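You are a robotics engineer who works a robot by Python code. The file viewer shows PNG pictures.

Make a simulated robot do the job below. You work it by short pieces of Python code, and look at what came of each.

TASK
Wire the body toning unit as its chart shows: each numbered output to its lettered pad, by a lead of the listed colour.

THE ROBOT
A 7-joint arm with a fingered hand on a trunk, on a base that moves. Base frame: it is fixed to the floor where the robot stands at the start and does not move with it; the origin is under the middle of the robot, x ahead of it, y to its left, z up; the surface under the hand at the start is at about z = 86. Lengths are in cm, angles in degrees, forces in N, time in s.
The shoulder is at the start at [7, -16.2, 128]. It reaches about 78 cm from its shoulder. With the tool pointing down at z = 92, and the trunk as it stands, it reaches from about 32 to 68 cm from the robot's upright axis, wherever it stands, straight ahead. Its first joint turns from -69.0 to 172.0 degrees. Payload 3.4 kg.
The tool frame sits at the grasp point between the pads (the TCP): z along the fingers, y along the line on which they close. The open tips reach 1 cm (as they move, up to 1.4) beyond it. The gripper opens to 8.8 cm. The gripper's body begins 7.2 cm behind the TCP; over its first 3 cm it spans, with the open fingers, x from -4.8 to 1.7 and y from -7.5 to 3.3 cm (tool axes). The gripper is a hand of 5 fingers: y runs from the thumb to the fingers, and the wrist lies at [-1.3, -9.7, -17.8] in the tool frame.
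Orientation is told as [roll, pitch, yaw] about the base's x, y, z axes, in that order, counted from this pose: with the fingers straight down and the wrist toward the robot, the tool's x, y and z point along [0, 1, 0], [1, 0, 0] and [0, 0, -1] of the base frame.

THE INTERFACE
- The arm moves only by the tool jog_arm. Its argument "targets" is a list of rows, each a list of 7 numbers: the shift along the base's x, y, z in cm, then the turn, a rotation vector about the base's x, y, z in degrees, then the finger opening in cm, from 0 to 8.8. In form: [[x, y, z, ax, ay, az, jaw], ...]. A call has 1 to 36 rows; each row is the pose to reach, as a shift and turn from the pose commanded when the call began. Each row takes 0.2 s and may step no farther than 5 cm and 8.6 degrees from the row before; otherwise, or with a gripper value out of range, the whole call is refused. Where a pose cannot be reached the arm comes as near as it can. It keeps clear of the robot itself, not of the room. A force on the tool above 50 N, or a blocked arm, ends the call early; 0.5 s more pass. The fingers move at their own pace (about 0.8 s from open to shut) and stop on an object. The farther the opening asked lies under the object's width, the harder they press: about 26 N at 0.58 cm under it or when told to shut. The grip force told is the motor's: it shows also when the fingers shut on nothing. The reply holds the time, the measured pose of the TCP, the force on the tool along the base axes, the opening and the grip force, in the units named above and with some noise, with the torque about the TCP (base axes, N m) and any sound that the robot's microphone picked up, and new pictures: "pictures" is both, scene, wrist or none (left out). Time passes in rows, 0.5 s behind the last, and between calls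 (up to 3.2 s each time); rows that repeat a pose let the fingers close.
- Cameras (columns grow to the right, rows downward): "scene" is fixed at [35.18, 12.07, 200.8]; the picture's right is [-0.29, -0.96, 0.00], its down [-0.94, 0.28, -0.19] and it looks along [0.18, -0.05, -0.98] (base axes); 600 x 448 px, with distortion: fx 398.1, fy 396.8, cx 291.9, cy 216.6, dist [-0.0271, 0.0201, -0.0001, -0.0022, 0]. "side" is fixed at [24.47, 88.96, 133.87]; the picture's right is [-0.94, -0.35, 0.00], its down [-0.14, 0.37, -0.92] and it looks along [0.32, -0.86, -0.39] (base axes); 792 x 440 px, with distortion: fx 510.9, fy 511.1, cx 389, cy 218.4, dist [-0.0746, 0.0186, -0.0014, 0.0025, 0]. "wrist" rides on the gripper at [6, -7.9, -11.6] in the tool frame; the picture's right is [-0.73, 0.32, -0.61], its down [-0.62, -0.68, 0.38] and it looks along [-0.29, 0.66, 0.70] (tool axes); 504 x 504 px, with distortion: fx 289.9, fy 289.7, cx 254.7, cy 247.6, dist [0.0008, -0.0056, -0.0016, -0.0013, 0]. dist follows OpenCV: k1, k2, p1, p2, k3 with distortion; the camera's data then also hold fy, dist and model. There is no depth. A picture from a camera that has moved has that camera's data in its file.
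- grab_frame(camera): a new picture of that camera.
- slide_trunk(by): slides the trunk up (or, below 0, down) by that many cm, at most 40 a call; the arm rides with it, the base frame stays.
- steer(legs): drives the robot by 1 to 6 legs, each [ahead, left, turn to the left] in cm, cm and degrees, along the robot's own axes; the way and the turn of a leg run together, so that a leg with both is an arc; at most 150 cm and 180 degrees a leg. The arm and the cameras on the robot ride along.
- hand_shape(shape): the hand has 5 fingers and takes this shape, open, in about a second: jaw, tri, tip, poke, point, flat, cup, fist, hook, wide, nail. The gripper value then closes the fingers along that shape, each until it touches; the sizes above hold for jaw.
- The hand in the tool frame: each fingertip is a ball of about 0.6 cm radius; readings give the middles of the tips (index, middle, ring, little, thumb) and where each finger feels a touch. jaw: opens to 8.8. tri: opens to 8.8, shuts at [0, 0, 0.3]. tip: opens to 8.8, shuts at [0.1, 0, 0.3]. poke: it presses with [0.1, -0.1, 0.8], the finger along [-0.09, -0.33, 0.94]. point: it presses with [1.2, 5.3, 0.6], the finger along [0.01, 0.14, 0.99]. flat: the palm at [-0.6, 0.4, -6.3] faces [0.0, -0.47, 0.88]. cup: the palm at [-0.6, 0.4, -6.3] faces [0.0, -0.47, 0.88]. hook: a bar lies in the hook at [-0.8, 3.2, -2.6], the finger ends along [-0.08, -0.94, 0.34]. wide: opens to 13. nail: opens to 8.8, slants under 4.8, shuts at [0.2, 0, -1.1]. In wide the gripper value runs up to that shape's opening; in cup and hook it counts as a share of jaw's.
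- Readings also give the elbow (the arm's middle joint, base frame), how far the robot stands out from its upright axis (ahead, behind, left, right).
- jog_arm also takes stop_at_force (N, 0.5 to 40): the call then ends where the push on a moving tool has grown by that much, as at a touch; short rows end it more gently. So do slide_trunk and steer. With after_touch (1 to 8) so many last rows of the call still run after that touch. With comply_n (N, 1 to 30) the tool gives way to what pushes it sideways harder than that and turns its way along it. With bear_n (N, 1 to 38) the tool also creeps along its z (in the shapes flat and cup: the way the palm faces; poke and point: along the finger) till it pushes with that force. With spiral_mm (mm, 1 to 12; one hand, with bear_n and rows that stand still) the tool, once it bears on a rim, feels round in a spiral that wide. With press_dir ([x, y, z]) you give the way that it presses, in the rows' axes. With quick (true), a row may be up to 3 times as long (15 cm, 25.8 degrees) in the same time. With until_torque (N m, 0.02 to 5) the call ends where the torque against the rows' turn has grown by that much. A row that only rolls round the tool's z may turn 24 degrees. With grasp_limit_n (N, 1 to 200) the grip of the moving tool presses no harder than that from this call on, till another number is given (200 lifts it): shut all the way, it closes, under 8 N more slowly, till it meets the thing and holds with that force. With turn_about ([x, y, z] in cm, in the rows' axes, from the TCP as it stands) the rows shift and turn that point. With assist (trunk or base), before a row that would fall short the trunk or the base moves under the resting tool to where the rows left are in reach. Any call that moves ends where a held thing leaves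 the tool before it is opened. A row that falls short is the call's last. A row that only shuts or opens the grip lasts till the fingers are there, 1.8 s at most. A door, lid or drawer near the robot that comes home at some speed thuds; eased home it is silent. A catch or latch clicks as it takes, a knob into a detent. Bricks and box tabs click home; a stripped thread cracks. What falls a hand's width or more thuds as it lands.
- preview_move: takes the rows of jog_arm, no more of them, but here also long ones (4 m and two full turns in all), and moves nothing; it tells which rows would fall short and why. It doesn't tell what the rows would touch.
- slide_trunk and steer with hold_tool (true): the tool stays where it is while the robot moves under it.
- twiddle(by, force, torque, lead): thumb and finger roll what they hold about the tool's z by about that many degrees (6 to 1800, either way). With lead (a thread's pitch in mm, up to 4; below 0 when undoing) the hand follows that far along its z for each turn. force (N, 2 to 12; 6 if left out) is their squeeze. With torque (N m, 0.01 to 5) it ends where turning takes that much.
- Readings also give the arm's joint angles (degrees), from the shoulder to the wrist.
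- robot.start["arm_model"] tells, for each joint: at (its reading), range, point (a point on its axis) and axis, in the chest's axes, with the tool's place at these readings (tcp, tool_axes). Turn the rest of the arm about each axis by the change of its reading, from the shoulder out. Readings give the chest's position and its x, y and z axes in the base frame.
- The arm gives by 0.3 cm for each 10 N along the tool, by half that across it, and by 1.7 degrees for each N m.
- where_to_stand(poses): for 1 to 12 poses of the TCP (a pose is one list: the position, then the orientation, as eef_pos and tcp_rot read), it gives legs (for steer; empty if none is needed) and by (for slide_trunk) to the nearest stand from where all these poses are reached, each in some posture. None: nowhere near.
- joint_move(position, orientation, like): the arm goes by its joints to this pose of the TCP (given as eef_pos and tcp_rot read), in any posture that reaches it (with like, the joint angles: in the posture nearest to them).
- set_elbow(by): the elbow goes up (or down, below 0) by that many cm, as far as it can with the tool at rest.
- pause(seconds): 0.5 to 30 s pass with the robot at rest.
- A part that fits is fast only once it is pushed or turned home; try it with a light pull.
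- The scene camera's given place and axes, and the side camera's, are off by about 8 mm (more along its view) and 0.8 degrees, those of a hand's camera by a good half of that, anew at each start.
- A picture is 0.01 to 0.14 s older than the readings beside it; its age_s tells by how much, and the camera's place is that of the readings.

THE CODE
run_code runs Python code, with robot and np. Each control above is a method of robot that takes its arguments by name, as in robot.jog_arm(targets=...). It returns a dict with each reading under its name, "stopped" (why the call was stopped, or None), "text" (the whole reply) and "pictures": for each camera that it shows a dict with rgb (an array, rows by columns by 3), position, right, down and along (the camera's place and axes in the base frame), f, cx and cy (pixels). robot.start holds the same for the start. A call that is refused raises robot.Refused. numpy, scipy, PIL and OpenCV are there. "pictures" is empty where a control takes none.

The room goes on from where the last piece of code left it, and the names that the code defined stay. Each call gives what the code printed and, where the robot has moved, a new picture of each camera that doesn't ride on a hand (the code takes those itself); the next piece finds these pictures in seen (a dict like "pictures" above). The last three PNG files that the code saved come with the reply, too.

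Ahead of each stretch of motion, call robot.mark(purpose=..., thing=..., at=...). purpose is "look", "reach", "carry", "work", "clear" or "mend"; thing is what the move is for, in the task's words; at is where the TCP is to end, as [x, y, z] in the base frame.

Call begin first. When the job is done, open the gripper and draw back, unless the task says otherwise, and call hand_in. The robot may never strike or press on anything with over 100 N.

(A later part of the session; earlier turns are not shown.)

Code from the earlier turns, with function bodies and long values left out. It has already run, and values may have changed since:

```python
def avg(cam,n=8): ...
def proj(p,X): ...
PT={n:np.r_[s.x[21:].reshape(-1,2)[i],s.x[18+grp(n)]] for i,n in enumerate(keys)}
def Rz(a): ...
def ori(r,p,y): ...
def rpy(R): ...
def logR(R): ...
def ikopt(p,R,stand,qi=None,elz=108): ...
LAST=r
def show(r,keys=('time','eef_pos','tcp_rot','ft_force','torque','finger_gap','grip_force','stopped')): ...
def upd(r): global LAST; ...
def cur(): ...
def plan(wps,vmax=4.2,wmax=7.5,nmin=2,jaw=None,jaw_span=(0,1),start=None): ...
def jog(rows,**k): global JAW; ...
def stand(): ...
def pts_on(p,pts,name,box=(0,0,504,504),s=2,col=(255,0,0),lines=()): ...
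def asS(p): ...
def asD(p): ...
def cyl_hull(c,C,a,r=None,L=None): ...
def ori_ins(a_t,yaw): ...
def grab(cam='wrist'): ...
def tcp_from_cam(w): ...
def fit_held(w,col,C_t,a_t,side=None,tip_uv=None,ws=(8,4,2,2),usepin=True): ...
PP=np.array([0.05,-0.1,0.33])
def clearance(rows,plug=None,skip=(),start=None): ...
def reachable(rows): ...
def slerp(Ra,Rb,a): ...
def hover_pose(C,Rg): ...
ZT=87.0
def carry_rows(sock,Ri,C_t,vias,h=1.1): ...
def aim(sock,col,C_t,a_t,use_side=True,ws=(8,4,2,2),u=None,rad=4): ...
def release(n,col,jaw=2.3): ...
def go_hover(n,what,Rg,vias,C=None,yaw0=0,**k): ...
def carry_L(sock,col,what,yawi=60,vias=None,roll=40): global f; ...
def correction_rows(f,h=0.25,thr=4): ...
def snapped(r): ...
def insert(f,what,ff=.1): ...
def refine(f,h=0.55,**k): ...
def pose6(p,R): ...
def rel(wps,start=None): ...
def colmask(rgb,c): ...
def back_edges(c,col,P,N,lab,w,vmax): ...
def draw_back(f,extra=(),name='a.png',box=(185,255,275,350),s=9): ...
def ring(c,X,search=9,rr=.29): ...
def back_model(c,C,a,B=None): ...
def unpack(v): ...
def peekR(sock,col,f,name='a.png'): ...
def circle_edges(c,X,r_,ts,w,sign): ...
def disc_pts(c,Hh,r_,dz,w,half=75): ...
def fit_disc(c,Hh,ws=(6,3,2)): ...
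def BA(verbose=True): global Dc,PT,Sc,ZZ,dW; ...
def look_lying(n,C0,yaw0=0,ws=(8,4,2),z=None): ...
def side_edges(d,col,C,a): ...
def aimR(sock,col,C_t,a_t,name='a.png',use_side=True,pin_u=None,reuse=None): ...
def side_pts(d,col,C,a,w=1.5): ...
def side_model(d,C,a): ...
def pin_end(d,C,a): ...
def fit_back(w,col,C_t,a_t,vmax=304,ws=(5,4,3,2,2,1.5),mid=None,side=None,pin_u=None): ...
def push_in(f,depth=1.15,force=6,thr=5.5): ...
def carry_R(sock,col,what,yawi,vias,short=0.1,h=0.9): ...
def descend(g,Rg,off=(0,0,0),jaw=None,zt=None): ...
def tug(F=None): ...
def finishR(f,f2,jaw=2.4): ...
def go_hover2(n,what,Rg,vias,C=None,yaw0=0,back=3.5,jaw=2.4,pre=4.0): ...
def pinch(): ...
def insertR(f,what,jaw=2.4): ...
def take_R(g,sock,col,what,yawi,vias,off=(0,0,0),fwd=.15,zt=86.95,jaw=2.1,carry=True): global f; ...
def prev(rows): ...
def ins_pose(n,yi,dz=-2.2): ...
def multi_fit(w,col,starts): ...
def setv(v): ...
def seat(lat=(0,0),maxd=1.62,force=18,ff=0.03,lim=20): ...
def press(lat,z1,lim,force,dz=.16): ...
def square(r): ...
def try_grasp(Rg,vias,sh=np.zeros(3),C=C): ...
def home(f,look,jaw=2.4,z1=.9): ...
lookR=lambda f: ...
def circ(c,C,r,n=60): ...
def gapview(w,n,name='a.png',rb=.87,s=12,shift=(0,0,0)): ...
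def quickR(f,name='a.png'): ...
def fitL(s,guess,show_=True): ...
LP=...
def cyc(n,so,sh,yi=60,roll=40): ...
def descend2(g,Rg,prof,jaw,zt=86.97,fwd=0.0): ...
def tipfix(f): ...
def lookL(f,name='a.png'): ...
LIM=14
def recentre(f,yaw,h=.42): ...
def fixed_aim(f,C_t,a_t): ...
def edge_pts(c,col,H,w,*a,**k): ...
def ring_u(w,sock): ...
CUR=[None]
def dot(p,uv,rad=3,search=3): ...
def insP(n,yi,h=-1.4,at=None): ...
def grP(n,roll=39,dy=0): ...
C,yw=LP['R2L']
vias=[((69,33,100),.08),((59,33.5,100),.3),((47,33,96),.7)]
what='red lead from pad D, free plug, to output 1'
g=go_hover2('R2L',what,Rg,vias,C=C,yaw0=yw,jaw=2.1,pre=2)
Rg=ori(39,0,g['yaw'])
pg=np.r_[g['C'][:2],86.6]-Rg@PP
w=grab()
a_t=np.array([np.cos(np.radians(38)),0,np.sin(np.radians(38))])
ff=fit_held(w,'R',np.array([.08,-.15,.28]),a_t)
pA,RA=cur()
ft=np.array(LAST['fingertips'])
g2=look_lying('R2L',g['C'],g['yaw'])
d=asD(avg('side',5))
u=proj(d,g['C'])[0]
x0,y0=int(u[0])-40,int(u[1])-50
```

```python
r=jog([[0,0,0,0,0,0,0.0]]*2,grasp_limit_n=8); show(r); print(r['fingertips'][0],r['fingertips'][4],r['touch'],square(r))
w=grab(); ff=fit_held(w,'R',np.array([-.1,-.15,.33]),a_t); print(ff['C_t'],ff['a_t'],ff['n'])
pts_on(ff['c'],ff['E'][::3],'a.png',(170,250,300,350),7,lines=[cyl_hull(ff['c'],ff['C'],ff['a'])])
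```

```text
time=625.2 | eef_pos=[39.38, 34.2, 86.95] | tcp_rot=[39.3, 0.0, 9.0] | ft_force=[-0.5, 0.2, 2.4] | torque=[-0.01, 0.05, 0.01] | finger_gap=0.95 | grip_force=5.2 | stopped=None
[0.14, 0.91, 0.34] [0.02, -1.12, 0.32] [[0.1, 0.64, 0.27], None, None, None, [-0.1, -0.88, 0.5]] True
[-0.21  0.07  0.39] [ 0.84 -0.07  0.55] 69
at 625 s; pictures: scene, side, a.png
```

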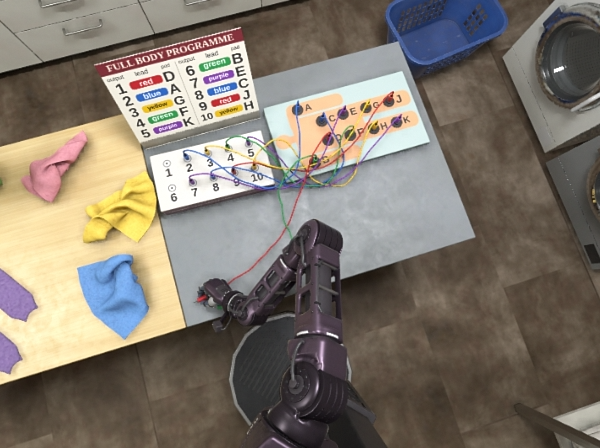

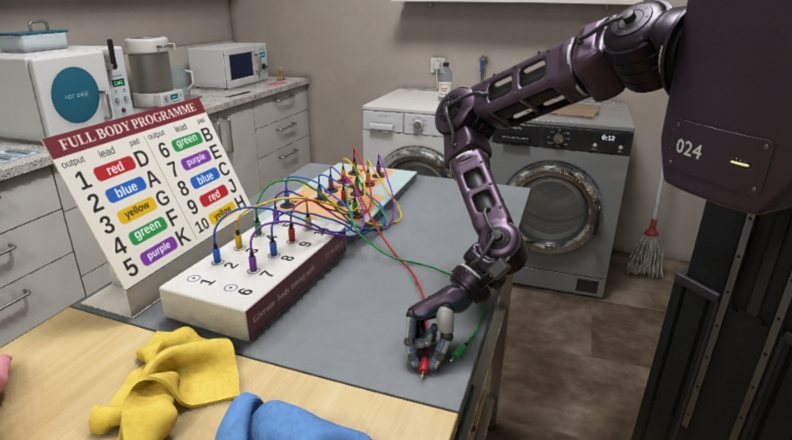

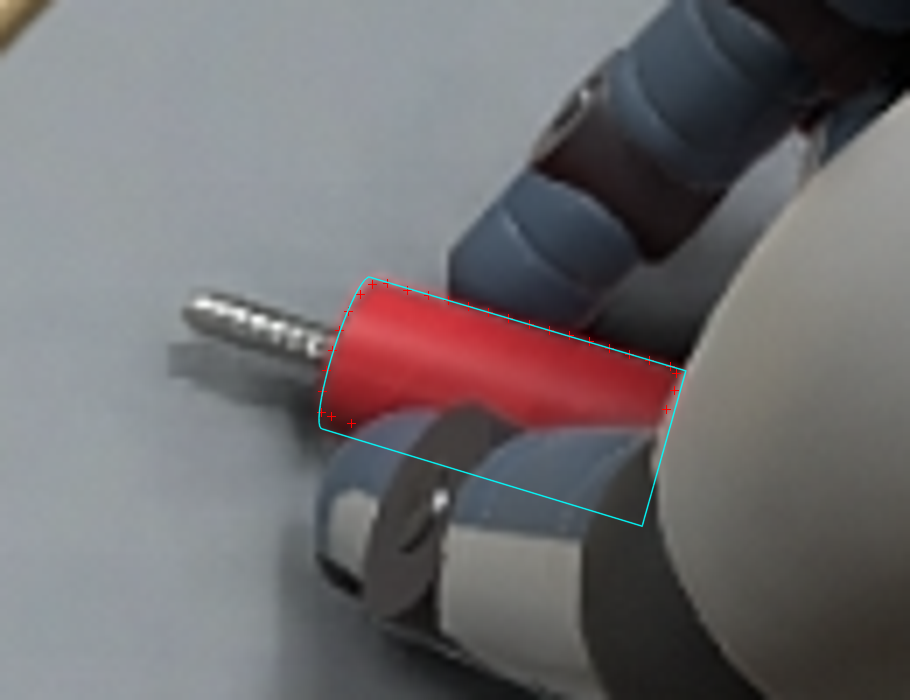

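```python
CUR[0]='1'
a_t=np.array([np.cos(np.radians(37)),0,np.sin(np.radians(37))]); C_t=np.array([-.1,-.15,.22]); Ri=ori_ins(a_t,52); pA,RA=cur()
rows=carry_rows('1',Ri,C_t,[(pA+[.6,-.3,2.2],0),(pA+[5.5,-2.5,7.3],.15),([63,35.5,100.5],.6)])
cl=clearance(rows[3:],(C_t,a_t)); print(len(rows),cl)
rr_=np.vstack([rows,rows[-1]-np.r_[0,0,2.9,0,0,0,0]]); print(clearance(rr_[3:]))
if reachable(rr_) and all(v[0]>.3 for v in cl.values()):
    robot.mark(purpose='carry',thing=what,at=(PT['1']+[0,0,1.4]).round(1).tolist())
    r=jog(rows,grasp_limit_n=14); show(r); print(r['joint angles'],r.get('heard'),r['fingertips'][0],r['fingertips'][4]); f=tipfix(aim('1','R',C_t,a_t))
else: print('NOT MOVED')
```

```text
17 {'unit': (1.2, 13, 21)}
{'unit': (0.2, 14, 1)}
time=629.8 | eef_pos=[78.71, 33.59, 96.03] | tcp_rot=[-53.1, 0.0, 52.0] | ft_force=[0.5, -0.5, 0.4] | torque=[0.02, 0.01, -0.02] | finger_gap=0.67 | grip_force=6.2 | stopped=None
[78.2, 34.3, -120.1, 46.3, 26.2, -39.8, 42.5] None [0.14, 0.91, 0.34] [0.28, -1.02, 0.27]
{'a': array([ 0.02,  0.1 , -1.  ]), 'C_t': array([-0.1 , -0.03,  0.38]), 'a_t': array([0.82, 0.09, 0.56]), 'n': 62} ridge 71 camshift [-0.01 -0.09 -0.  ] 
  err wrist-only [-0.06 -0.31 -1.19] err [-0.25 -0.28 -1.12]
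  tipfix 0.09 ERR [-0.34 -0.27 -1.09]
at 630 s; pictures: scene, side, a.png
```

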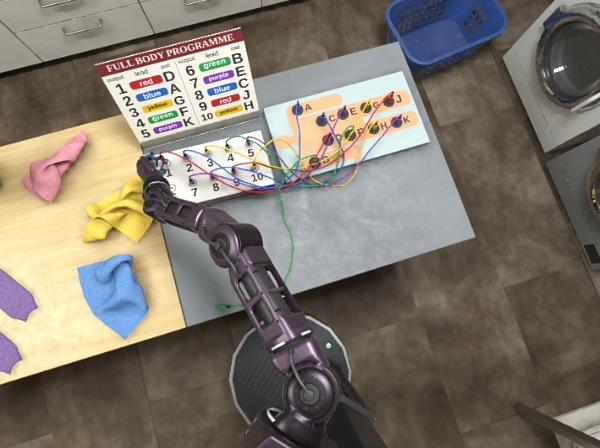

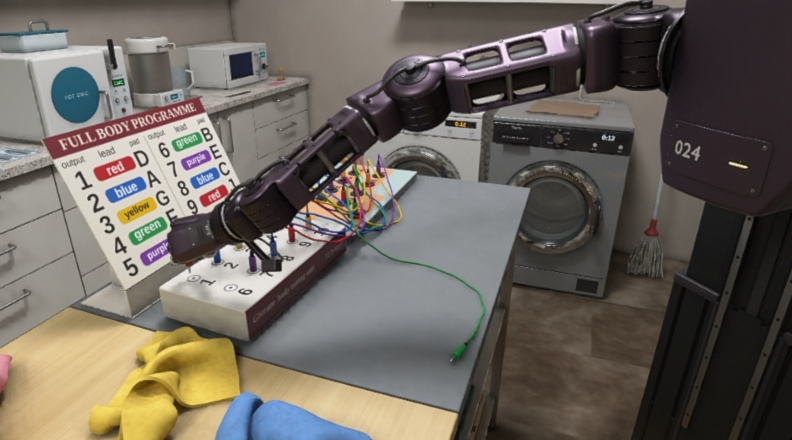

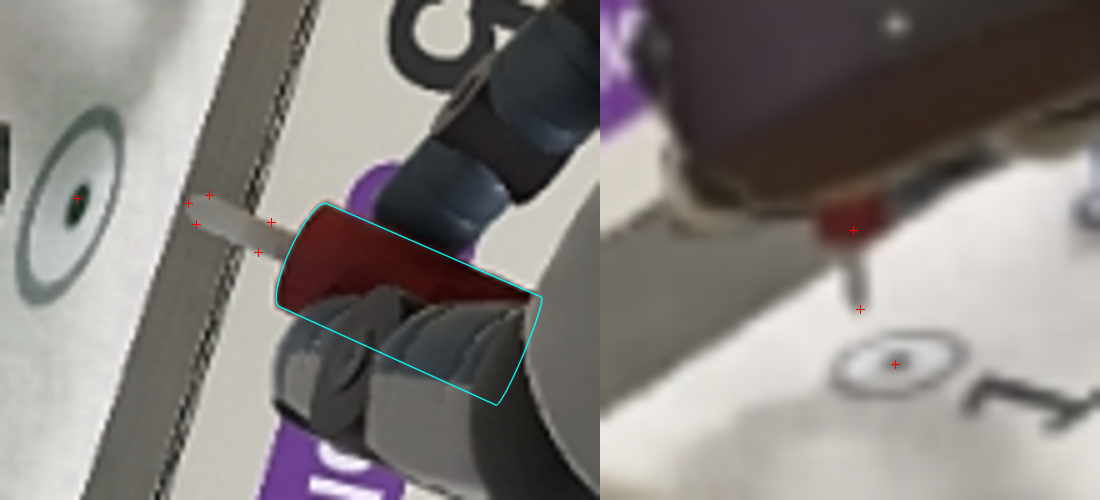

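```python
robot.mark(purpose='work',thing='red plug into output 1',at=(PT['1']+[0,0,1.3]).round(1).tolist())
f=recentre(f,52)
```

```text
move [-0.3  -0.   -0.68] [-5.5  0.9  0. ]
{'unit': (0.5, 3, 0)}
time=630.9 | eef_pos=[78.45, 33.59, 95.28] | tcp_rot=[-55.8, 5.1, 51.9] | ft_force=[0.3, 0.5, 0.4] | torque=[0.02, 0.01, -0.01] | finger_gap=0.67 | grip_force=6.3 | stopped=None
[0.14, 0.91, 0.34] [0.14, -1.08, 0.28]
{'a': array([-0.01, -0.02, -1.  ]), 'C_t': array([-0.07, -0.15,  0.19]), 'a_t': array([0.82, 0.06, 0.57]), 'n': 60} ridge 102 camshift [-0.    0.13 -0.07] 
  err wrist-only [ 0.11 -0.04 -0.38] err [ 0.16 -0.05 -0.39]
  tipfix -0.02 ERR [ 0.19 -0.05 -0.4 ]
at 631 s; pictures: scene, side, a.png
```

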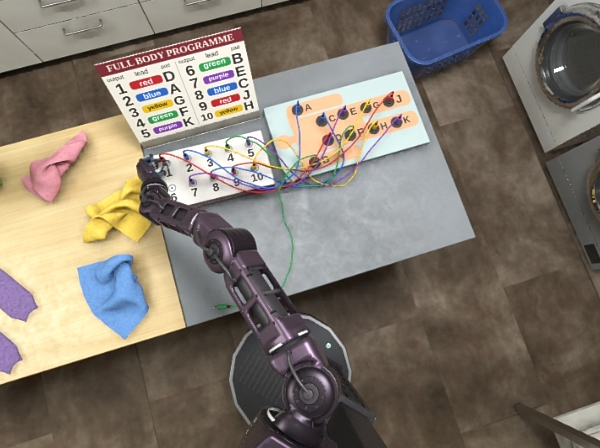

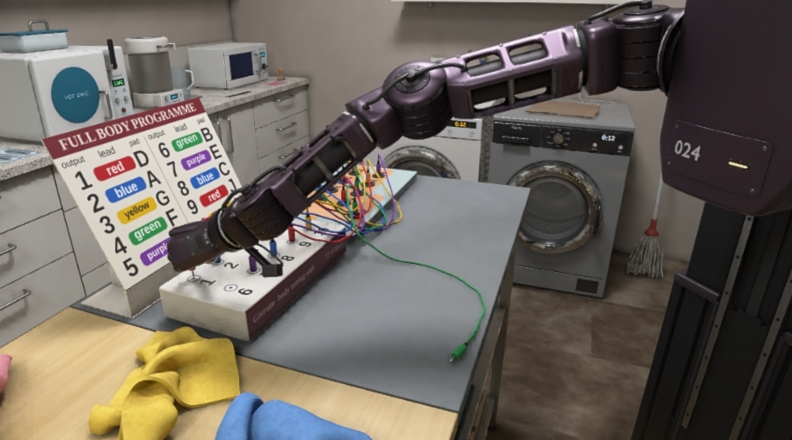

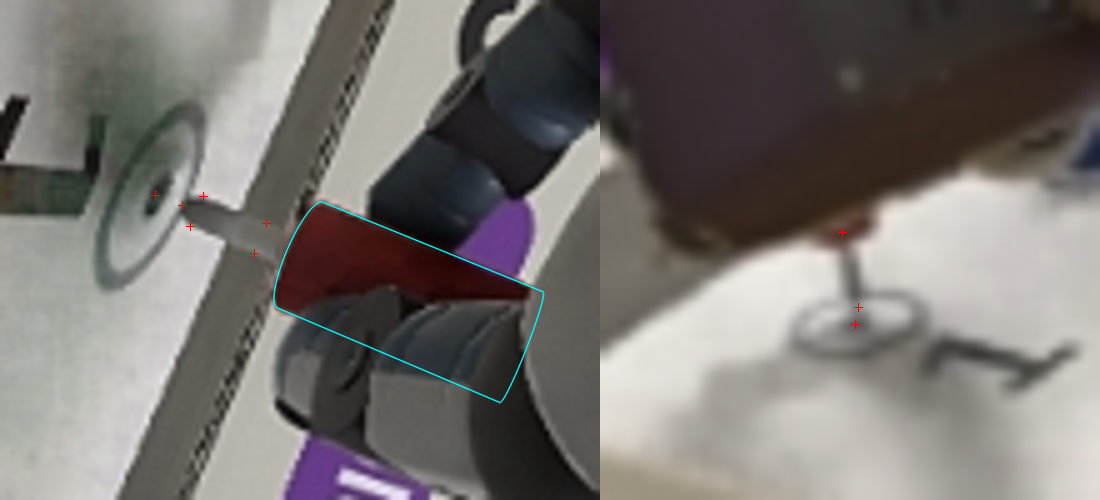

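```python
f['tip']=f['tip']+[.09,-.01,0]
r,dep=push_in(f,depth=1.1,force=4,thr=30); print(r['fingertips'][0],r['fingertips'][4]); f=lookL(f)
```

```text
time=634.1 | eef_pos=[78.66, 33.64, 94.14] | tcp_rot=[-55.8, 5.1, 51.9] | ft_force=[-0.6, -0.3, -0.6] | torque=[-0.05, 0.04, 0.01] | finger_gap=0.64 | grip_force=13.6 | stopped=stopped in row 13: the force on the tool changed by as much as was asked; the commanded pose now lies on the row's line, as far along as the tool got
depth by arm 0.74 None
[0.12, 0.91, 0.3] [0.03, -0.97, 0.22]
lean [ 0.05 -0.06 -1.  ] depth 0.67 shift [0.01 0.02] C_t [-0.16 -0.16  0.14] pts 56 0
at 634 s; pictures: scene, side, a.png
```

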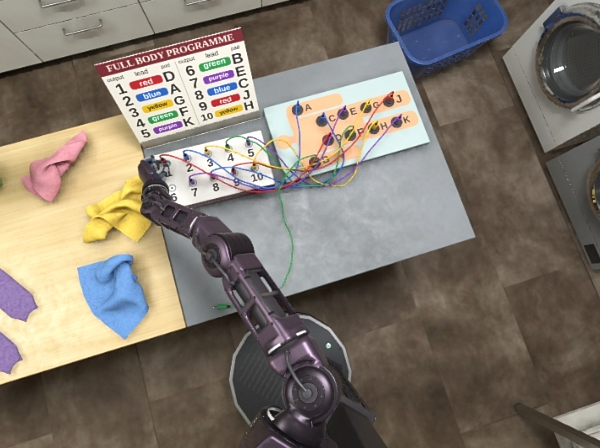

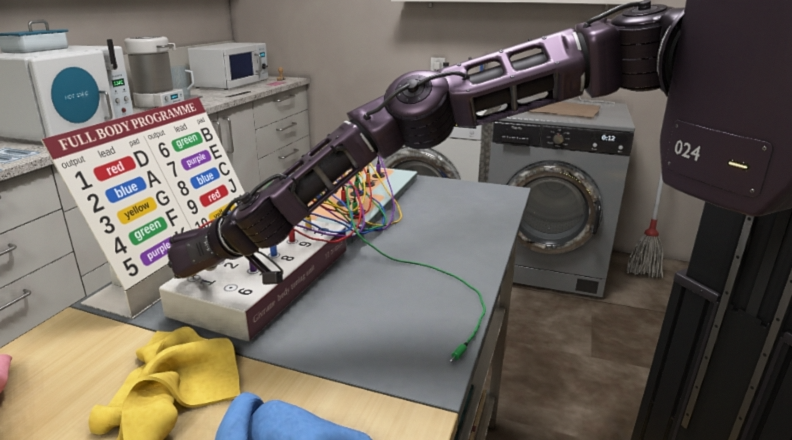

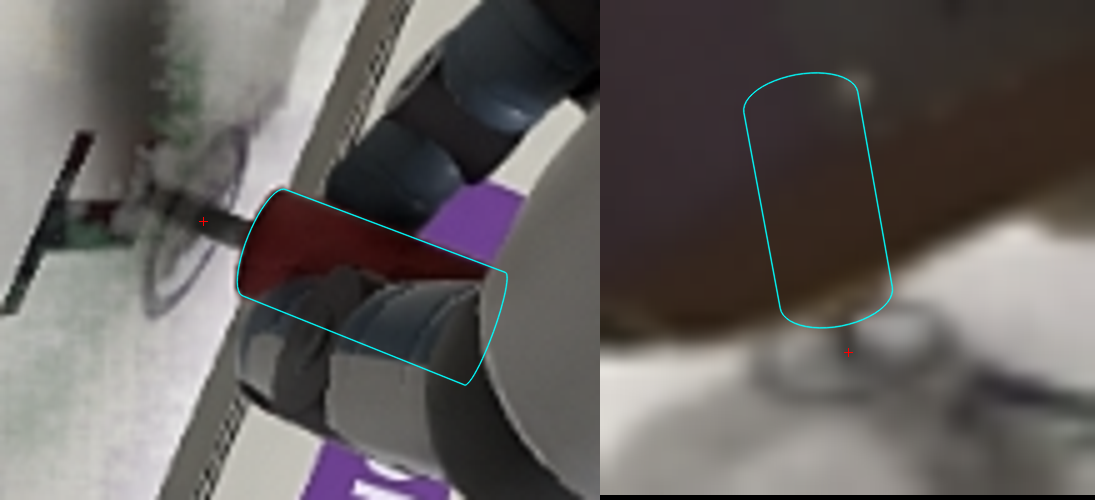

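```python
r=press([.02,-.06],1.5,22,17,.16); print(r['touch'])
if not snapped(r): f=lookL(f)
```

```text
time=636.5 | eef_pos=[78.5, 33.5, 93.3] | tcp_rot=[-56.1, 4.6, 51.9] | ft_force=[-2.8, -0.1, 9.1] | torque=[0.01, -0.03, 0.01] | finger_gap=0.68 | grip_force=22.3 | stopped=None
heard snap [0.12, 0.91, 0.3] [-0.04, -1.06, 0.29]
[[0.12, 0.59, 0.26], None, None, None, [-0.02, -0.62, 0.22]]
at 636 s; pictures: scene, side
```

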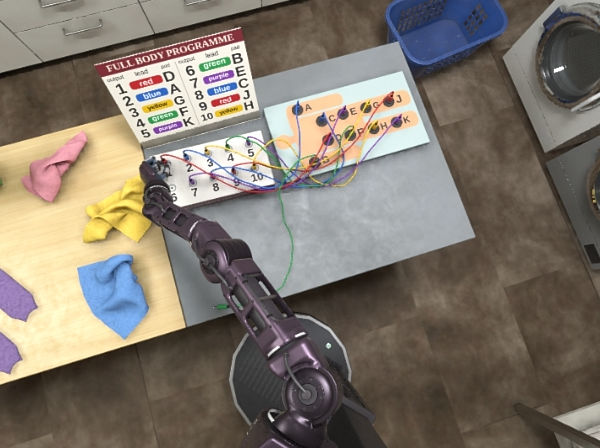

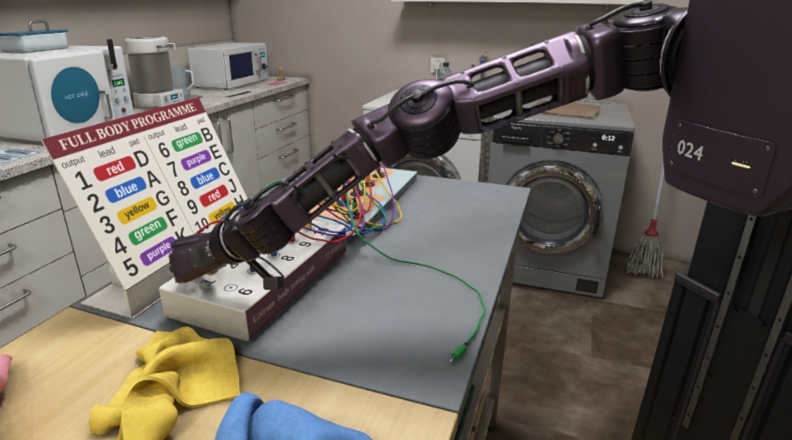

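```python
ok=tug(); print(ok)
if ok: release('1','R',2.2)
s=asS(avg('scene',6)); LP.update(fitL(s,{n:(LP[n][0],LP[n][1]) for n in ('G2L',)}))
C,yw=LP['G2L']; st=stand(); qn=np.array(LAST['joint angles']); print(qn,st)
for roll in (39,30,48):
  for dz in (0,4,8,12,16):
    p_,R_=grP('G2L',roll); s_=(st[0],st[1],st[2],st[3]+dz)
    out=[]
    for qi in ([43,59,-105,121,-25,-61,158],[-21,48,-19,119,-4,-37,104]):
        q,e,mg,el=ikopt(p_,R_,s_,np.array(qi,float),elz=100); out.append((q.round(0).tolist(),round(float(e),2),round(float(mg),1)))
    print(roll,dz,out)
```

```text
pull [0.06, -0.98, -1.71] rise 0.24 None
True
time=639.4 | eef_pos=[78.53, 33.5, 93.44] | tcp_rot=[-55.7, 5.1, 52.0] | ft_force=[-0.1, -0.9, 0.3] | torque=[0.02, -0.02, -0.02] | finger_gap=2.13 | grip_force=0.1 | stopped=None
G2L [35.54 29.54 86.63] -15.4 27
[  73.5   28.4 -119.5   35.    31.6  -37.4   34.1] (0.31, 18.91, 42.7, 128.11)
39 0 [([-31.0, 23.0, -20.0, 129.0, -35.0, -59.0, 113.0], 0.03, 15.4), ([-34.0, 10.0, -10.0, 129.0, -30.0, -51.0, 97.0], 0.0, 15.4)]
39 4 [([-30.0, 22.0, -22.0, 119.0, -39.0, -53.0, 119.0], 0.01, 24.6), ([-31.0, 19.0, -19.0, 119.0, -38.0, -51.0, 116.0], 0.0, 24.6)]
39 8 [([-23.0, 29.0, -32.0, 109.0, -44.0, -55.0, 135.0], 0.0, 26.4), ([-28.0, 20.0, -22.0, 109.0, -44.0, -47.0, 125.0], 0.0, 34.0)]
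39 12 [([-21.0, 26.0, -33.0, 99.0, -50.0, -49.0, 142.0], 0.0, 30.0), ([-28.0, 13.0, -16.0, 99.0, -50.0, -36.0, 126.0], 0.0, 35.7)]
39 16 [([-21.0, 18.0, -26.0, 87.0, -59.0, -39.0, 145.0], 0.02, 26.7), ([-24.0, 9.0, -15.0, 87.0, -60.0, -29.0, 136.0], 0.0, 32.3)]
30 0 [([-31.0, 2.0, -7.0, 131.0, -28.0, -60.0, 80.0], 0.01, 13.5), ([-31.0, 2.0, -7.0, 131.0, -28.0, -60.0, 80.0], 0.01, 13.5)]
30 4 [([-30.0, 7.0, -11.0, 122.0, -32.0, -56.0, 92.0], 0.0, 22.3), ([-31.0, 5.0, -9.0, 122.0, -31.0, -54.0, 89.0], 0.0, 22.3)]
30 8 [([-23.0, 24.0, -28.0, 112.0, -36.0, -61.0, 118.0], 0.02, 20.1), ([-28.0, 10.0, -14.0, 112.0, -36.0, -51.0, 101.0], 0.0, 30.0)]
30 12 [([-20.0, 23.0, -30.0, 102.0, -40.0, -56.0, 125.0], 0.0, 25.3), ([-25.0, 14.0, -20.0, 102.0, -41.0, -49.0, 114.0], 0.0, 32.4)]
30 16 [([-15.0, 24.0, -38.0, 90.0, -43.0, -54.0, 137.0], 0.0, 27.2), ([-21.0, 14.0, -22.0, 90.0, -47.0, -44.0, 123.0], 0.0, 36.6)]
48 0 [([-31.0, 32.0, -27.0, 125.0, -45.0, -54.0, 135.0], 0.02, 18.9), ([-33.0, 28.0, -23.0, 125.0, -44.0, -51.0, 131.0], 0.0, 18.9)]
48 4 [([-29.0, 29.0, -28.0, 115.0, -50.0, -49.0, 142.0], 0.0, 28.5), ([-31.0, 26.0, -24.0, 115.0, -50.0, -46.0, 138.0], 0.0, 28.5)]
48 8 [([-30.0, 20.0, -21.0, 105.0, -57.0, -38.0, 143.0], 0.0, 29.2), ([-33.0, 13.0, -13.0, 105.0, -54.0, -30.0, 133.0], 0.0, 33.5)]
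48 12 [([-30.0, 6.0, -8.0, 94.0, -67.0, -21.0, 142.0], 0.0, 29.5), ([-30.0, 7.0, -8.0, 94.0, -67.0, -21.0, 142.0], 0.0, 29.7)]
48 16 [([-25.0, 6.0, -9.0, 81.0, -89.0, -19.0, 166.0], 0.04, 6.5), ([-25.0, 6.0, -9.0, 81.0, -89.0, -19.0, 166.0], 0.04, 6.5)]
at 639 s; pictures: scene, side, b.png
```

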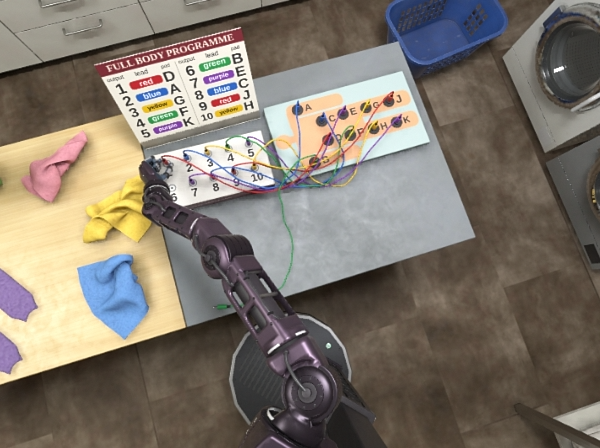

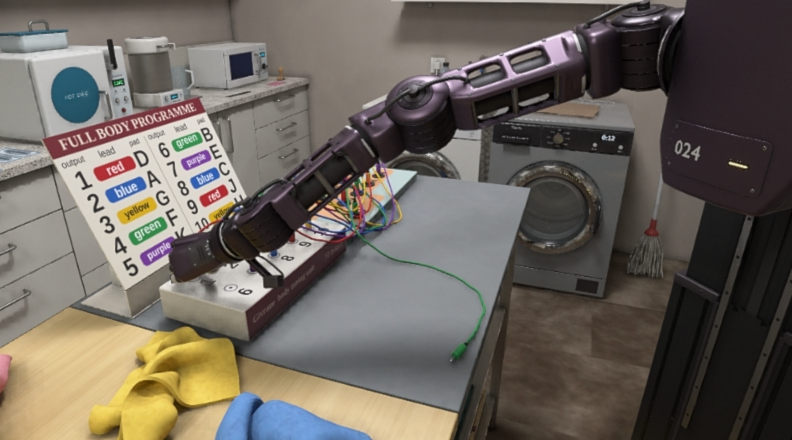

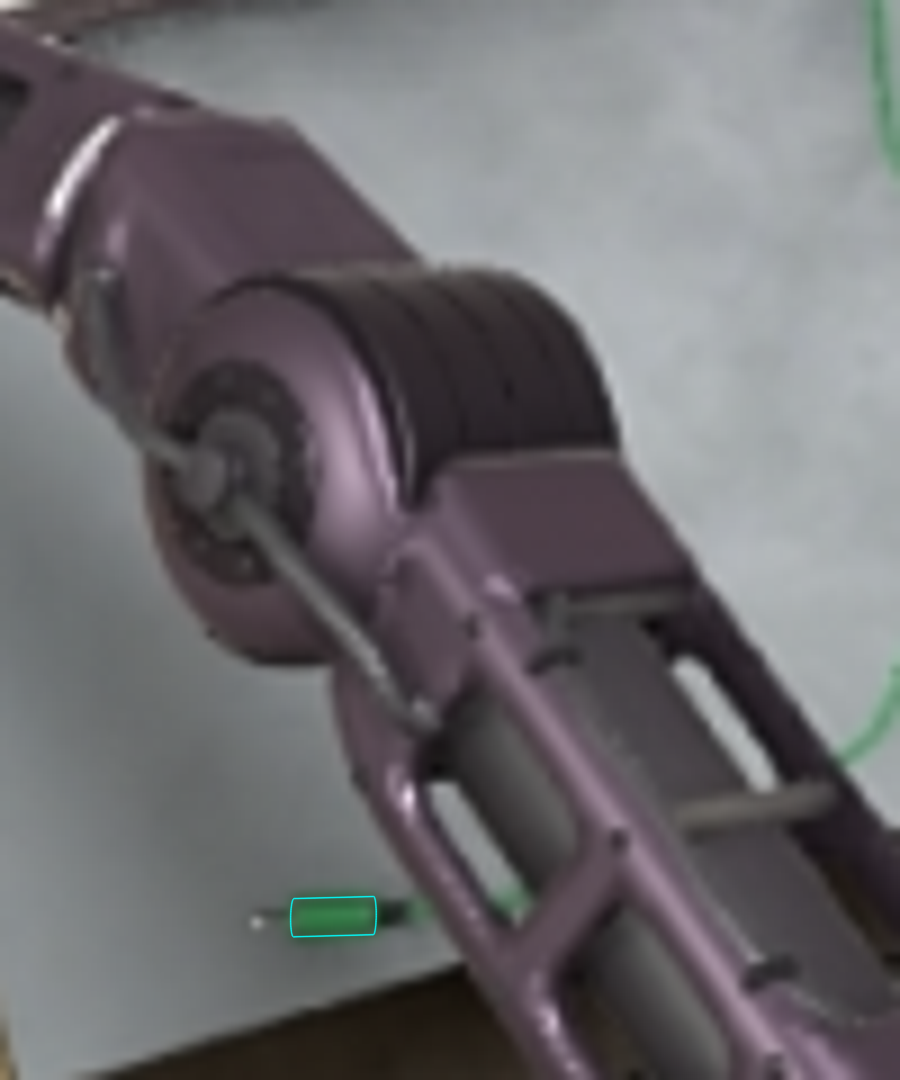

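```python
pA,RA=cur()
def tryG(dz,roll,vias,dy=0):
    sh=np.array([0,0,dz]); Rg=ori(roll,0,yw+dy); hp=hover_pose(C,Rg); pg=np.r_[C[:2],86.55]-Rg@PP
    wps=[(pA-RA[:,2]*3.5+[0,0,.5],RA)]+[(np.array(v[0],float)-sh,slerp(RA,Rg,v[1])) for v in vias]+[(hp+[0,0,2]-np.r_[Rg[:2,2],0]*1.0-sh,slerp(RA,Rg,.94)),(hp-sh,Rg),(pg-sh,Rg)]
    rows=plan(wps); return robot.preview_move(targets=rows.round(3).tolist())['text']
for dz in (6,8,10,13,16):
    for roll in (39,32):
        for nm,vias in (('a',[((68,34,104),.1),((55,33,102),.35),((44,30,96),.72)]),):
            print(dz,roll,nm,tryG(dz,roll,vias)[:260].replace('\n',' | '))
```

```text
6 39 a every row is in reach | fingertips at the last pose, as now bent (base frame): [[37.2, 29.0, 80.5], [34.3, 26.3, 83.7], [33.8, 24.9, 83.3], [33.3, 23.9, 83.0], [33.8, 30.0, 80.5]]
6 32 a every row is in reach | fingertips at the last pose, as now bent (base frame): [[37.2, 29.0, 80.5], [34.4, 26.7, 84.1], [33.9, 25.2, 83.9], [33.4, 24.3, 83.7], [33.8, 30.0, 80.5]]
8 39 a every row is in reach | fingertips at the last pose, as now bent (base frame): [[37.2, 29.0, 78.5], [34.3, 26.3, 81.7], [33.8, 24.9, 81.3], [33.3, 23.9, 81.0], [33.8, 30.0, 78.5]]
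8 32 a every row is in reach | fingertips at the last pose, as now bent (base frame): [[37.2, 29.0, 78.5], [34.4, 26.7, 82.1], [33.9, 25.2, 81.9], [33.4, 24.3, 81.7], [33.8, 30.0, 78.5]]
10 39 a every row is in reach | fingertips at the last pose, as now bent (base frame): [[37.2, 29.0, 76.5], [34.3, 26.3, 79.7], [33.8, 24.9, 79.3], [33.3, 23.9, 79.0], [33.8, 30.0, 76.5]]
10 32 a every row is in reach | fingertips at the last pose, as now bent (base frame): [[37.2, 29.0, 76.5], [34.4, 26.7, 80.1], [33.9, 25.2, 79.9], [33.4, 24.3, 79.7], [33.8, 30.0, 76.5]]
13 39 a every row is in reach | fingertips at the last pose, as now bent (base frame): [[37.2, 29.0, 73.5], [34.3, 26.3, 76.7], [33.8, 24.9, 76.3], [33.3, 23.9, 76.0], [33.8, 30.0, 73.5]]
13 32 a every row is in reach | fingertips at the last pose, as now bent (base frame): [[37.2, 29.0, 73.5], [34.4, 26.7, 77.1], [33.9, 25.2, 76.9], [33.4, 24.3, 76.7], [33.8, 30.0, 73.5]]
16 39 a every row is in reach | fingertips at the last pose, as now bent (base frame): [[37.2, 29.0, 70.5], [34.3, 26.3, 73.7], [33.8, 24.9, 73.3], [33.3, 23.9, 73.0], [33.8, 30.0, 70.5]]
16 32 a every row is in reach | fingertips at the last pose, as now bent (base frame): [[37.2, 29.0, 70.5], [34.4, 26.7, 74.1], [33.9, 25.2, 73.9], [33.4, 24.3, 73.7], [33.8, 30.0, 70.5]]
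at 639 s; pictures: scene, side
```

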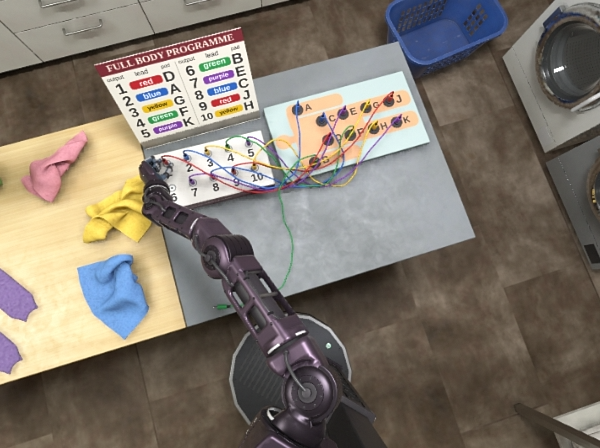

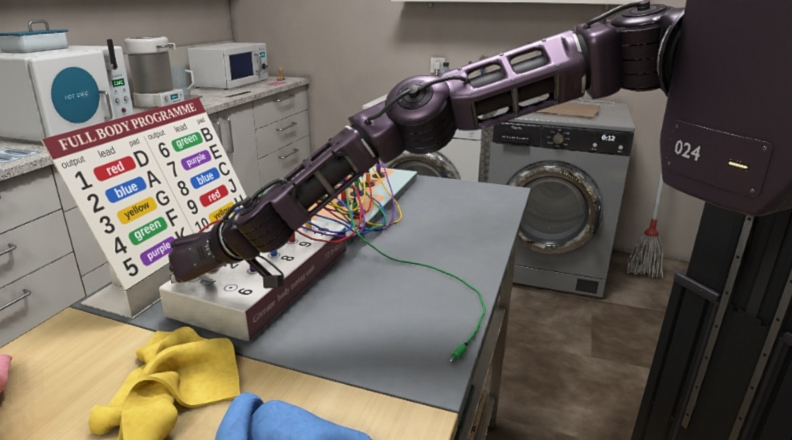

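```python
dz=7; sh=np.array([0,0,dz]); Rg=ori(39,0,yw); hp=hover_pose(C,Rg); pg=np.r_[C[:2],86.55]-Rg@PP
pi,Ri=insP('6',55,-1.9)
wps=[(pA-RA[:,2]*3.5+[0,0,.5],RA)]+[(np.array(v[0],float)-sh,slerp(RA,Rg,v[1])) for v in [((68,34,104),.1),((55,33,102),.35),((44,30,96),.72)]]+[(hp-sh,Rg),(pg-sh,Rg),(pg+[5.5,-2,7]-sh,slerp(Rg,Ri,.15)),(np.array([57,35,99])-sh,slerp(Rg,Ri,.6)),(pi+[0,0,5]-sh,Ri),(pi-sh,Ri)]
rows=plan(wps,vmax=4.8,wmax=8.5); print(len(rows)); ok=reachable(rows); print(ok)
if ok:
    b=-RA[:,2]*3.5+[0,0,.5]
    r=jog([np.r_[b*a,0,0,0,2.2] for a in (.2,.55,.85,1)]); show(r); print(r.get('heard'),r['touch'])
    what='green lead from pad B, free plug, to output 6'
    robot.mark(purpose='reach',thing=what,at=(C+[0,0,.4]).round(1).tolist())
    r=upd(robot.slide_trunk(by=dz)); show(r); print(r['chest position'])
    pA,RA=cur()
    wps=[(np.array(v[0],float),slerp(RA,Rg,v[1])) for v in [((68,34,103.5),.1),((55,33,101),.35),((44,30,96),.72)]]+[(hp+[0,0,2]-np.r_[Rg[:2,2],0]*1.0,slerp(RA,Rg,.94)),(hp,Rg)]
    rows=plan(wps,jaw=2.1,jaw_span=(.4,.8)); cl=clearance(rows); print(len(rows),cl)
    if reachable(np.vstack([rows,np.r_[pg-pA,rows[-1][3:]]])) and all(v[0]>.2 for v in cl.values()):
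        r=jog(rows); show(r); print(r['joint angles'],r['elbow'],r.get('heard')); g=look_lying('G2L',C,yw)
    else: print('NOT MOVED')
```

```text
32
True
time=640.6 | eef_pos=[76.29, 35.34, 95.84] | tcp_rot=[-55.7, 5.0, 51.9] | ft_force=[0.4, 0.1, -0.1] | torque=[0.02, 0.01, 0.01] | finger_gap=2.12 | grip_force=0.1 | stopped=None
Traceback (most recent call last):
  File "code236", line 7, in <module>
    r=jog([np.r_[b*a,0,0,0,2.2] for a in (.2,.55,.85,1)]); show(r); print(r.get('heard'),r['touch'])
                                                                                         ~^^^^^^^^^
KeyError: 'touch'
at 641 s; pictures: scene, side
```

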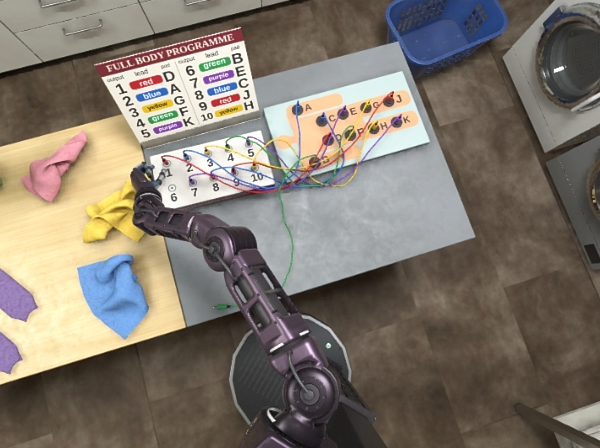

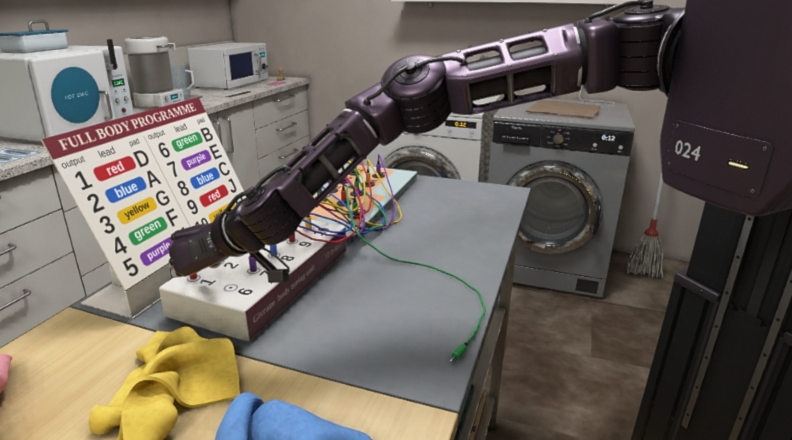

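```python
what='green lead from pad B, free plug, to output 6'
robot.mark(purpose='reach',thing=what,at=(C+[0,0,.4]).round(1).tolist())
r=upd(robot.slide_trunk(by=dz)); show(r); print(r['chest position'])
pA,RA=cur()
wps=[(np.array(v[0],float),slerp(RA,Rg,v[1])) for v in [((68,34,103),.1),((55,33,101),.35),((44,30,96),.72)]]+[(hp+[0,0,2]-np.r_[Rg[:2,2],0]*1.0,slerp(RA,Rg,.94)),(hp,Rg)]
rows=plan(wps,jaw=2.1,jaw_span=(.4,.8)); cl=clearance(rows); print(len(rows),cl)
if reachable(np.vstack([rows,np.r_[pg-pA,rows[-1][3:]]])) and all(v[0]>.2 for v in cl.values()):
    r=jog(rows); show(r); print(r['joint angles'],r['elbow'],r.get('heard')); g=look_lying('G2L',C,yw)
else: print('NOT MOVED')
```

```text
time=642.1 | eef_pos=[76.24, 35.48, 102.89] | tcp_rot=[-55.7, 5.0, 52.0] | ft_force=[-0.4, 0.4, 0.2] | torque=[-0.03, 0.01, 0.0] | finger_gap=2.12 | grip_force=0.0 | stopped=None
[0.53, 18.85, 135.01]
18 {}
would fall short: row 11, 12, 13, 14, 15, 16, 17, 18, 19 (row 11: joint 3, 6 at its end (1 is at the shoulder); short by 1.1 cm and 4.0 degrees; another posture of the arm reaches the last pose; with assist the robot looks for a place from which the rows are in reach)
NOT MOVED
at 642 s; pictures: scene, side
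```

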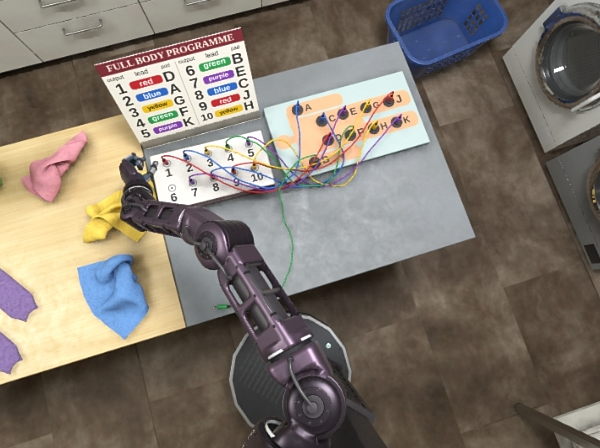

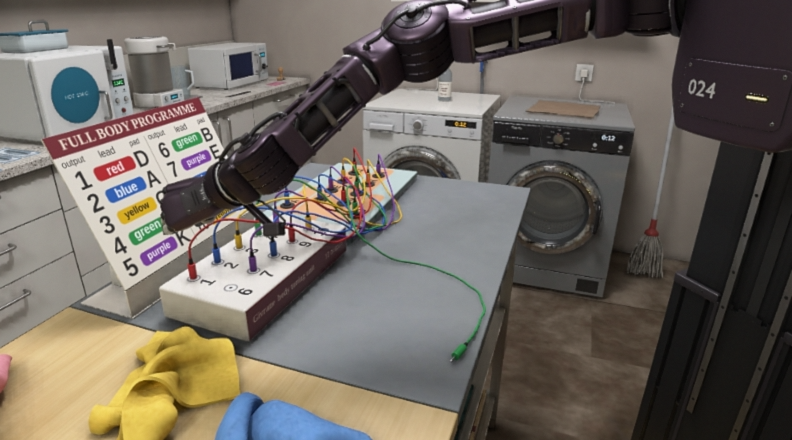

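```python
print(LAST['joint angles'],LAST['elbow'])
good=[]
for a1,a2,a3 in ((.1,.35,.72),(.2,.5,.85),(.05,.25,.6),(.25,.6,.92),(.02,.15,.45),(.15,.45,.8)):
  for ys in ((34,33,30),(33,30,27),(36,37,34)):
    vias=[((68,ys[0],103),a1),((55,ys[1],101),a2),((44,ys[2],96),a3)]
    wps=[(np.array(v[0],float),slerp(RA,Rg,v[1])) for v in vias]+[(hp+[0,0,2]-np.r_[Rg[:2,2],0]*1.0,slerp(RA,Rg,.96)),(hp,Rg)]
    rows=plan(wps,jaw=2.1,jaw_span=(.4,.8))
    t=robot.preview_move(targets=np.vstack([rows,np.r_[pg-pA,rows[-1][3:]]]).round(3).tolist())['text']
    print((a1,a2,a3),ys,len(rows),t[:130].replace('\n',' | '))
    if 'every row' in t: good.append((vias,rows))
```

```text
[79.1, 31.6, -120.2, 49.7, 29.7, -47.3, 36.9] [45.83, 19.91, 128.3]
(0.1, 0.35, 0.72) (34, 33, 30) 18 would fall short: row 11, 12, 13, 14, 15, 16, 17, 18, 19 (row 11: joint 3, 6 at its end (1 is at the shoulder); short by 1.1 cm an
(0.1, 0.35, 0.72) (33, 30, 27) 18 every row is in reach | fingertips at the last pose, as now bent (base frame): [[37.3, 29.0, 86.6], [34.5, 26.4, 89.5], [33.8, 25.0,
(0.1, 0.35, 0.72) (36, 37, 34) 18 would fall short: row 12, 13, 14, 15, 16, 17, 18, 19 (row 12: joint 3, 6 at its end (1 is at the shoulder); short by 1.3 cm and 4.
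(0.2, 0.5, 0.85) (34, 33, 30) 18 would fall short: row 13, 14, 15, 16, 17, 18, 19 (row 13: joint 3, 6 at its end (1 is at the shoulder); short by 1.0 cm and 3.0 de
(0.2, 0.5, 0.85) (33, 30, 27) 18 every row is in reach | fingertips at the last pose, as now bent (base frame): [[37.3, 29.0, 86.6], [34.5, 26.4, 89.5], [33.8, 25.0,
(0.2, 0.5, 0.85) (36, 37, 34) 19 would fall short: row 14, 15, 16, 17, 18, 19, 20 (row 14: joint 3, 6, 7 at its end (1 is at the shoulder); short by 2.5 cm and 6.0
(0.05, 0.25, 0.6) (34, 33, 30) 19 every row is in reach | fingertips at the last pose, as now bent (base frame): [[37.3, 29.0, 86.6], [34.5, 26.4, 89.5], [33.8, 25.0,
(0.05, 0.25, 0.6) (33, 30, 27) 19 every row is in reach | fingertips at the last pose, as now bent (base frame): [[37.3, 29.0, 86.6], [34.5, 26.4, 89.5], [33.8, 25.0,
(0.05, 0.25, 0.6) (36, 37, 34) 19 every row is in reach | fingertips at the last pose, as now bent (base frame): [[37.3, 29.0, 86.6], [34.5, 26.4, 89.5], [33.8, 25.0,
(0.25, 0.6, 0.92) (34, 33, 30) 20 every row is in reach | fingertips at the last pose, as now bent (base frame): [[37.3, 29.0, 86.6], [34.5, 26.4, 89.5], [33.8, 25.0,
(0.25, 0.6, 0.92) (33, 30, 27) 19 every row is in reach | fingertips at the last pose, as now bent (base frame): [[37.3, 29.0, 86.6], [34.5, 26.4, 89.5], [33.8, 25.0,
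(0.25, 0.6, 0.92) (36, 37, 34) 20 would fall short: row 15, 16, 17, 18, 19, 20, 21 (row 15: joint 6, 7 at its end (1 is at the shoulder); short by 2.2 cm and 4.0 de
(0.02, 0.15, 0.45) (34, 33, 30) 20 every row is in reach | fingertips at the last pose, as now bent (base frame): [[37.3, 29.0, 86.6], [34.5, 26.4, 89.5], [33.8, 25.0,
(0.02, 0.15, 0.45) (33, 30, 27) 20 every row is in reach | fingertips at the last pose, as now bent (base frame): [[37.3, 29.0, 86.6], [34.5, 26.4, 89.5], [33.8, 25.0,
(0.02, 0.15, 0.45) (36, 37, 34) 20 every row is in reach | fingertips at the last pose, as now bent (base frame): [[37.3, 29.0, 86.6], [34.5, 26.4, 89.5], [33.8, 25.0,
(0.15, 0.45, 0.8) (34, 33, 30) 18 would fall short: row 12, 13, 14, 15, 16, 17, 18, 19 (row 12: joint 3, 6 at its end (1 is at the shoulder); short by 0.6 cm and 2.
(0.15, 0.45, 0.8) (33, 30, 27) 18 would fall short: row 12, 13, 14, 15, 16, 17, 18, 19 (row 12: joint 3, 6 at its end (1 is at the shoulder); short by 0.9 cm and 3.
(0.15, 0.45, 0.8) (36, 37, 34) 18 would fall short: row 13, 14, 15, 16, 17, 18, 19 (row 13: joint 3, 6 at its end (1 is at the shoulder); short by 2.0 cm and 5.0 de
at 642 s; pictures: scene, side
```

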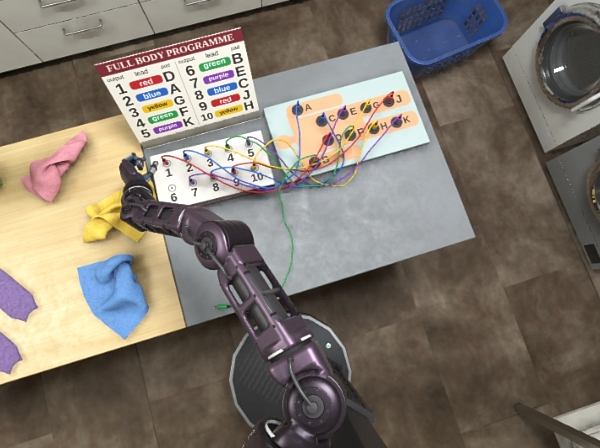

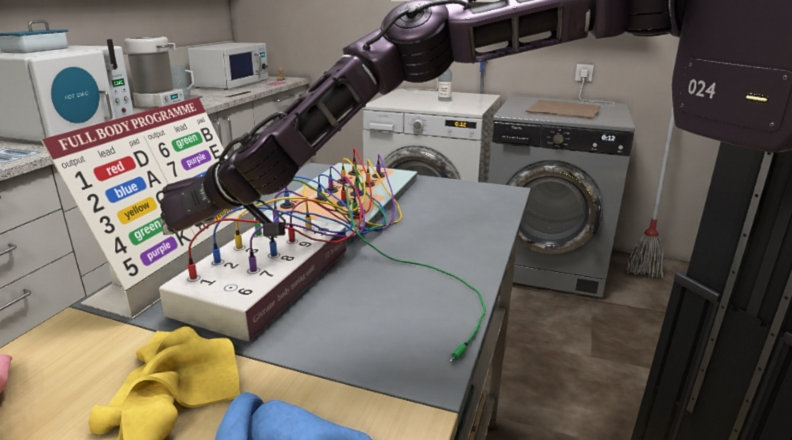

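```python
vias=[((68,34,103),.05),((55,32.5,101),.24),((44,29.5,96),.58)]
wps=[(np.array(v[0],float),slerp(RA,Rg,v[1])) for v in vias]+[(hp+[0,0,2]-np.r_[Rg[:2,2],0]*1.0,slerp(RA,Rg,.96)),(hp,Rg)]
rows=plan(wps,jaw=2.1,jaw_span=(.4,.8)); cl=clearance(rows); print(len(rows),cl)
if reachable(np.vstack([rows,np.r_[pg-pA,rows[-1][3:]]])) and all(v[0]>.2 for v in cl.values()):
    r=jog(rows); show(r); print(r['joint angles'],r['elbow'],r.get('heard')); g=look_lying('G2L',C,yw)
else: print('NOT MOVED')
```

```text
19 {}
time=649.4 | eef_pos=[34.6, 28.04, 89.42] | tcp_rot=[38.7, 0.2, -15.4] | ft_force=[-0.1, -0.9, -0.2] | torque=[0.0, -0.01, 0.0] | finger_gap=2.12 | grip_force=0.0 | stopped=None
[-35.5, 12.2, -12.8, 119.9, -38.1, -44.9, 108.4] [9.22, -3.03, 108.71] None
G2L at [35.37 29.45 86.63] yaw -13.7 inliers 72 expected [35.54 29.54 86.63]
at 649 s; pictures: scene, side, a.png
```

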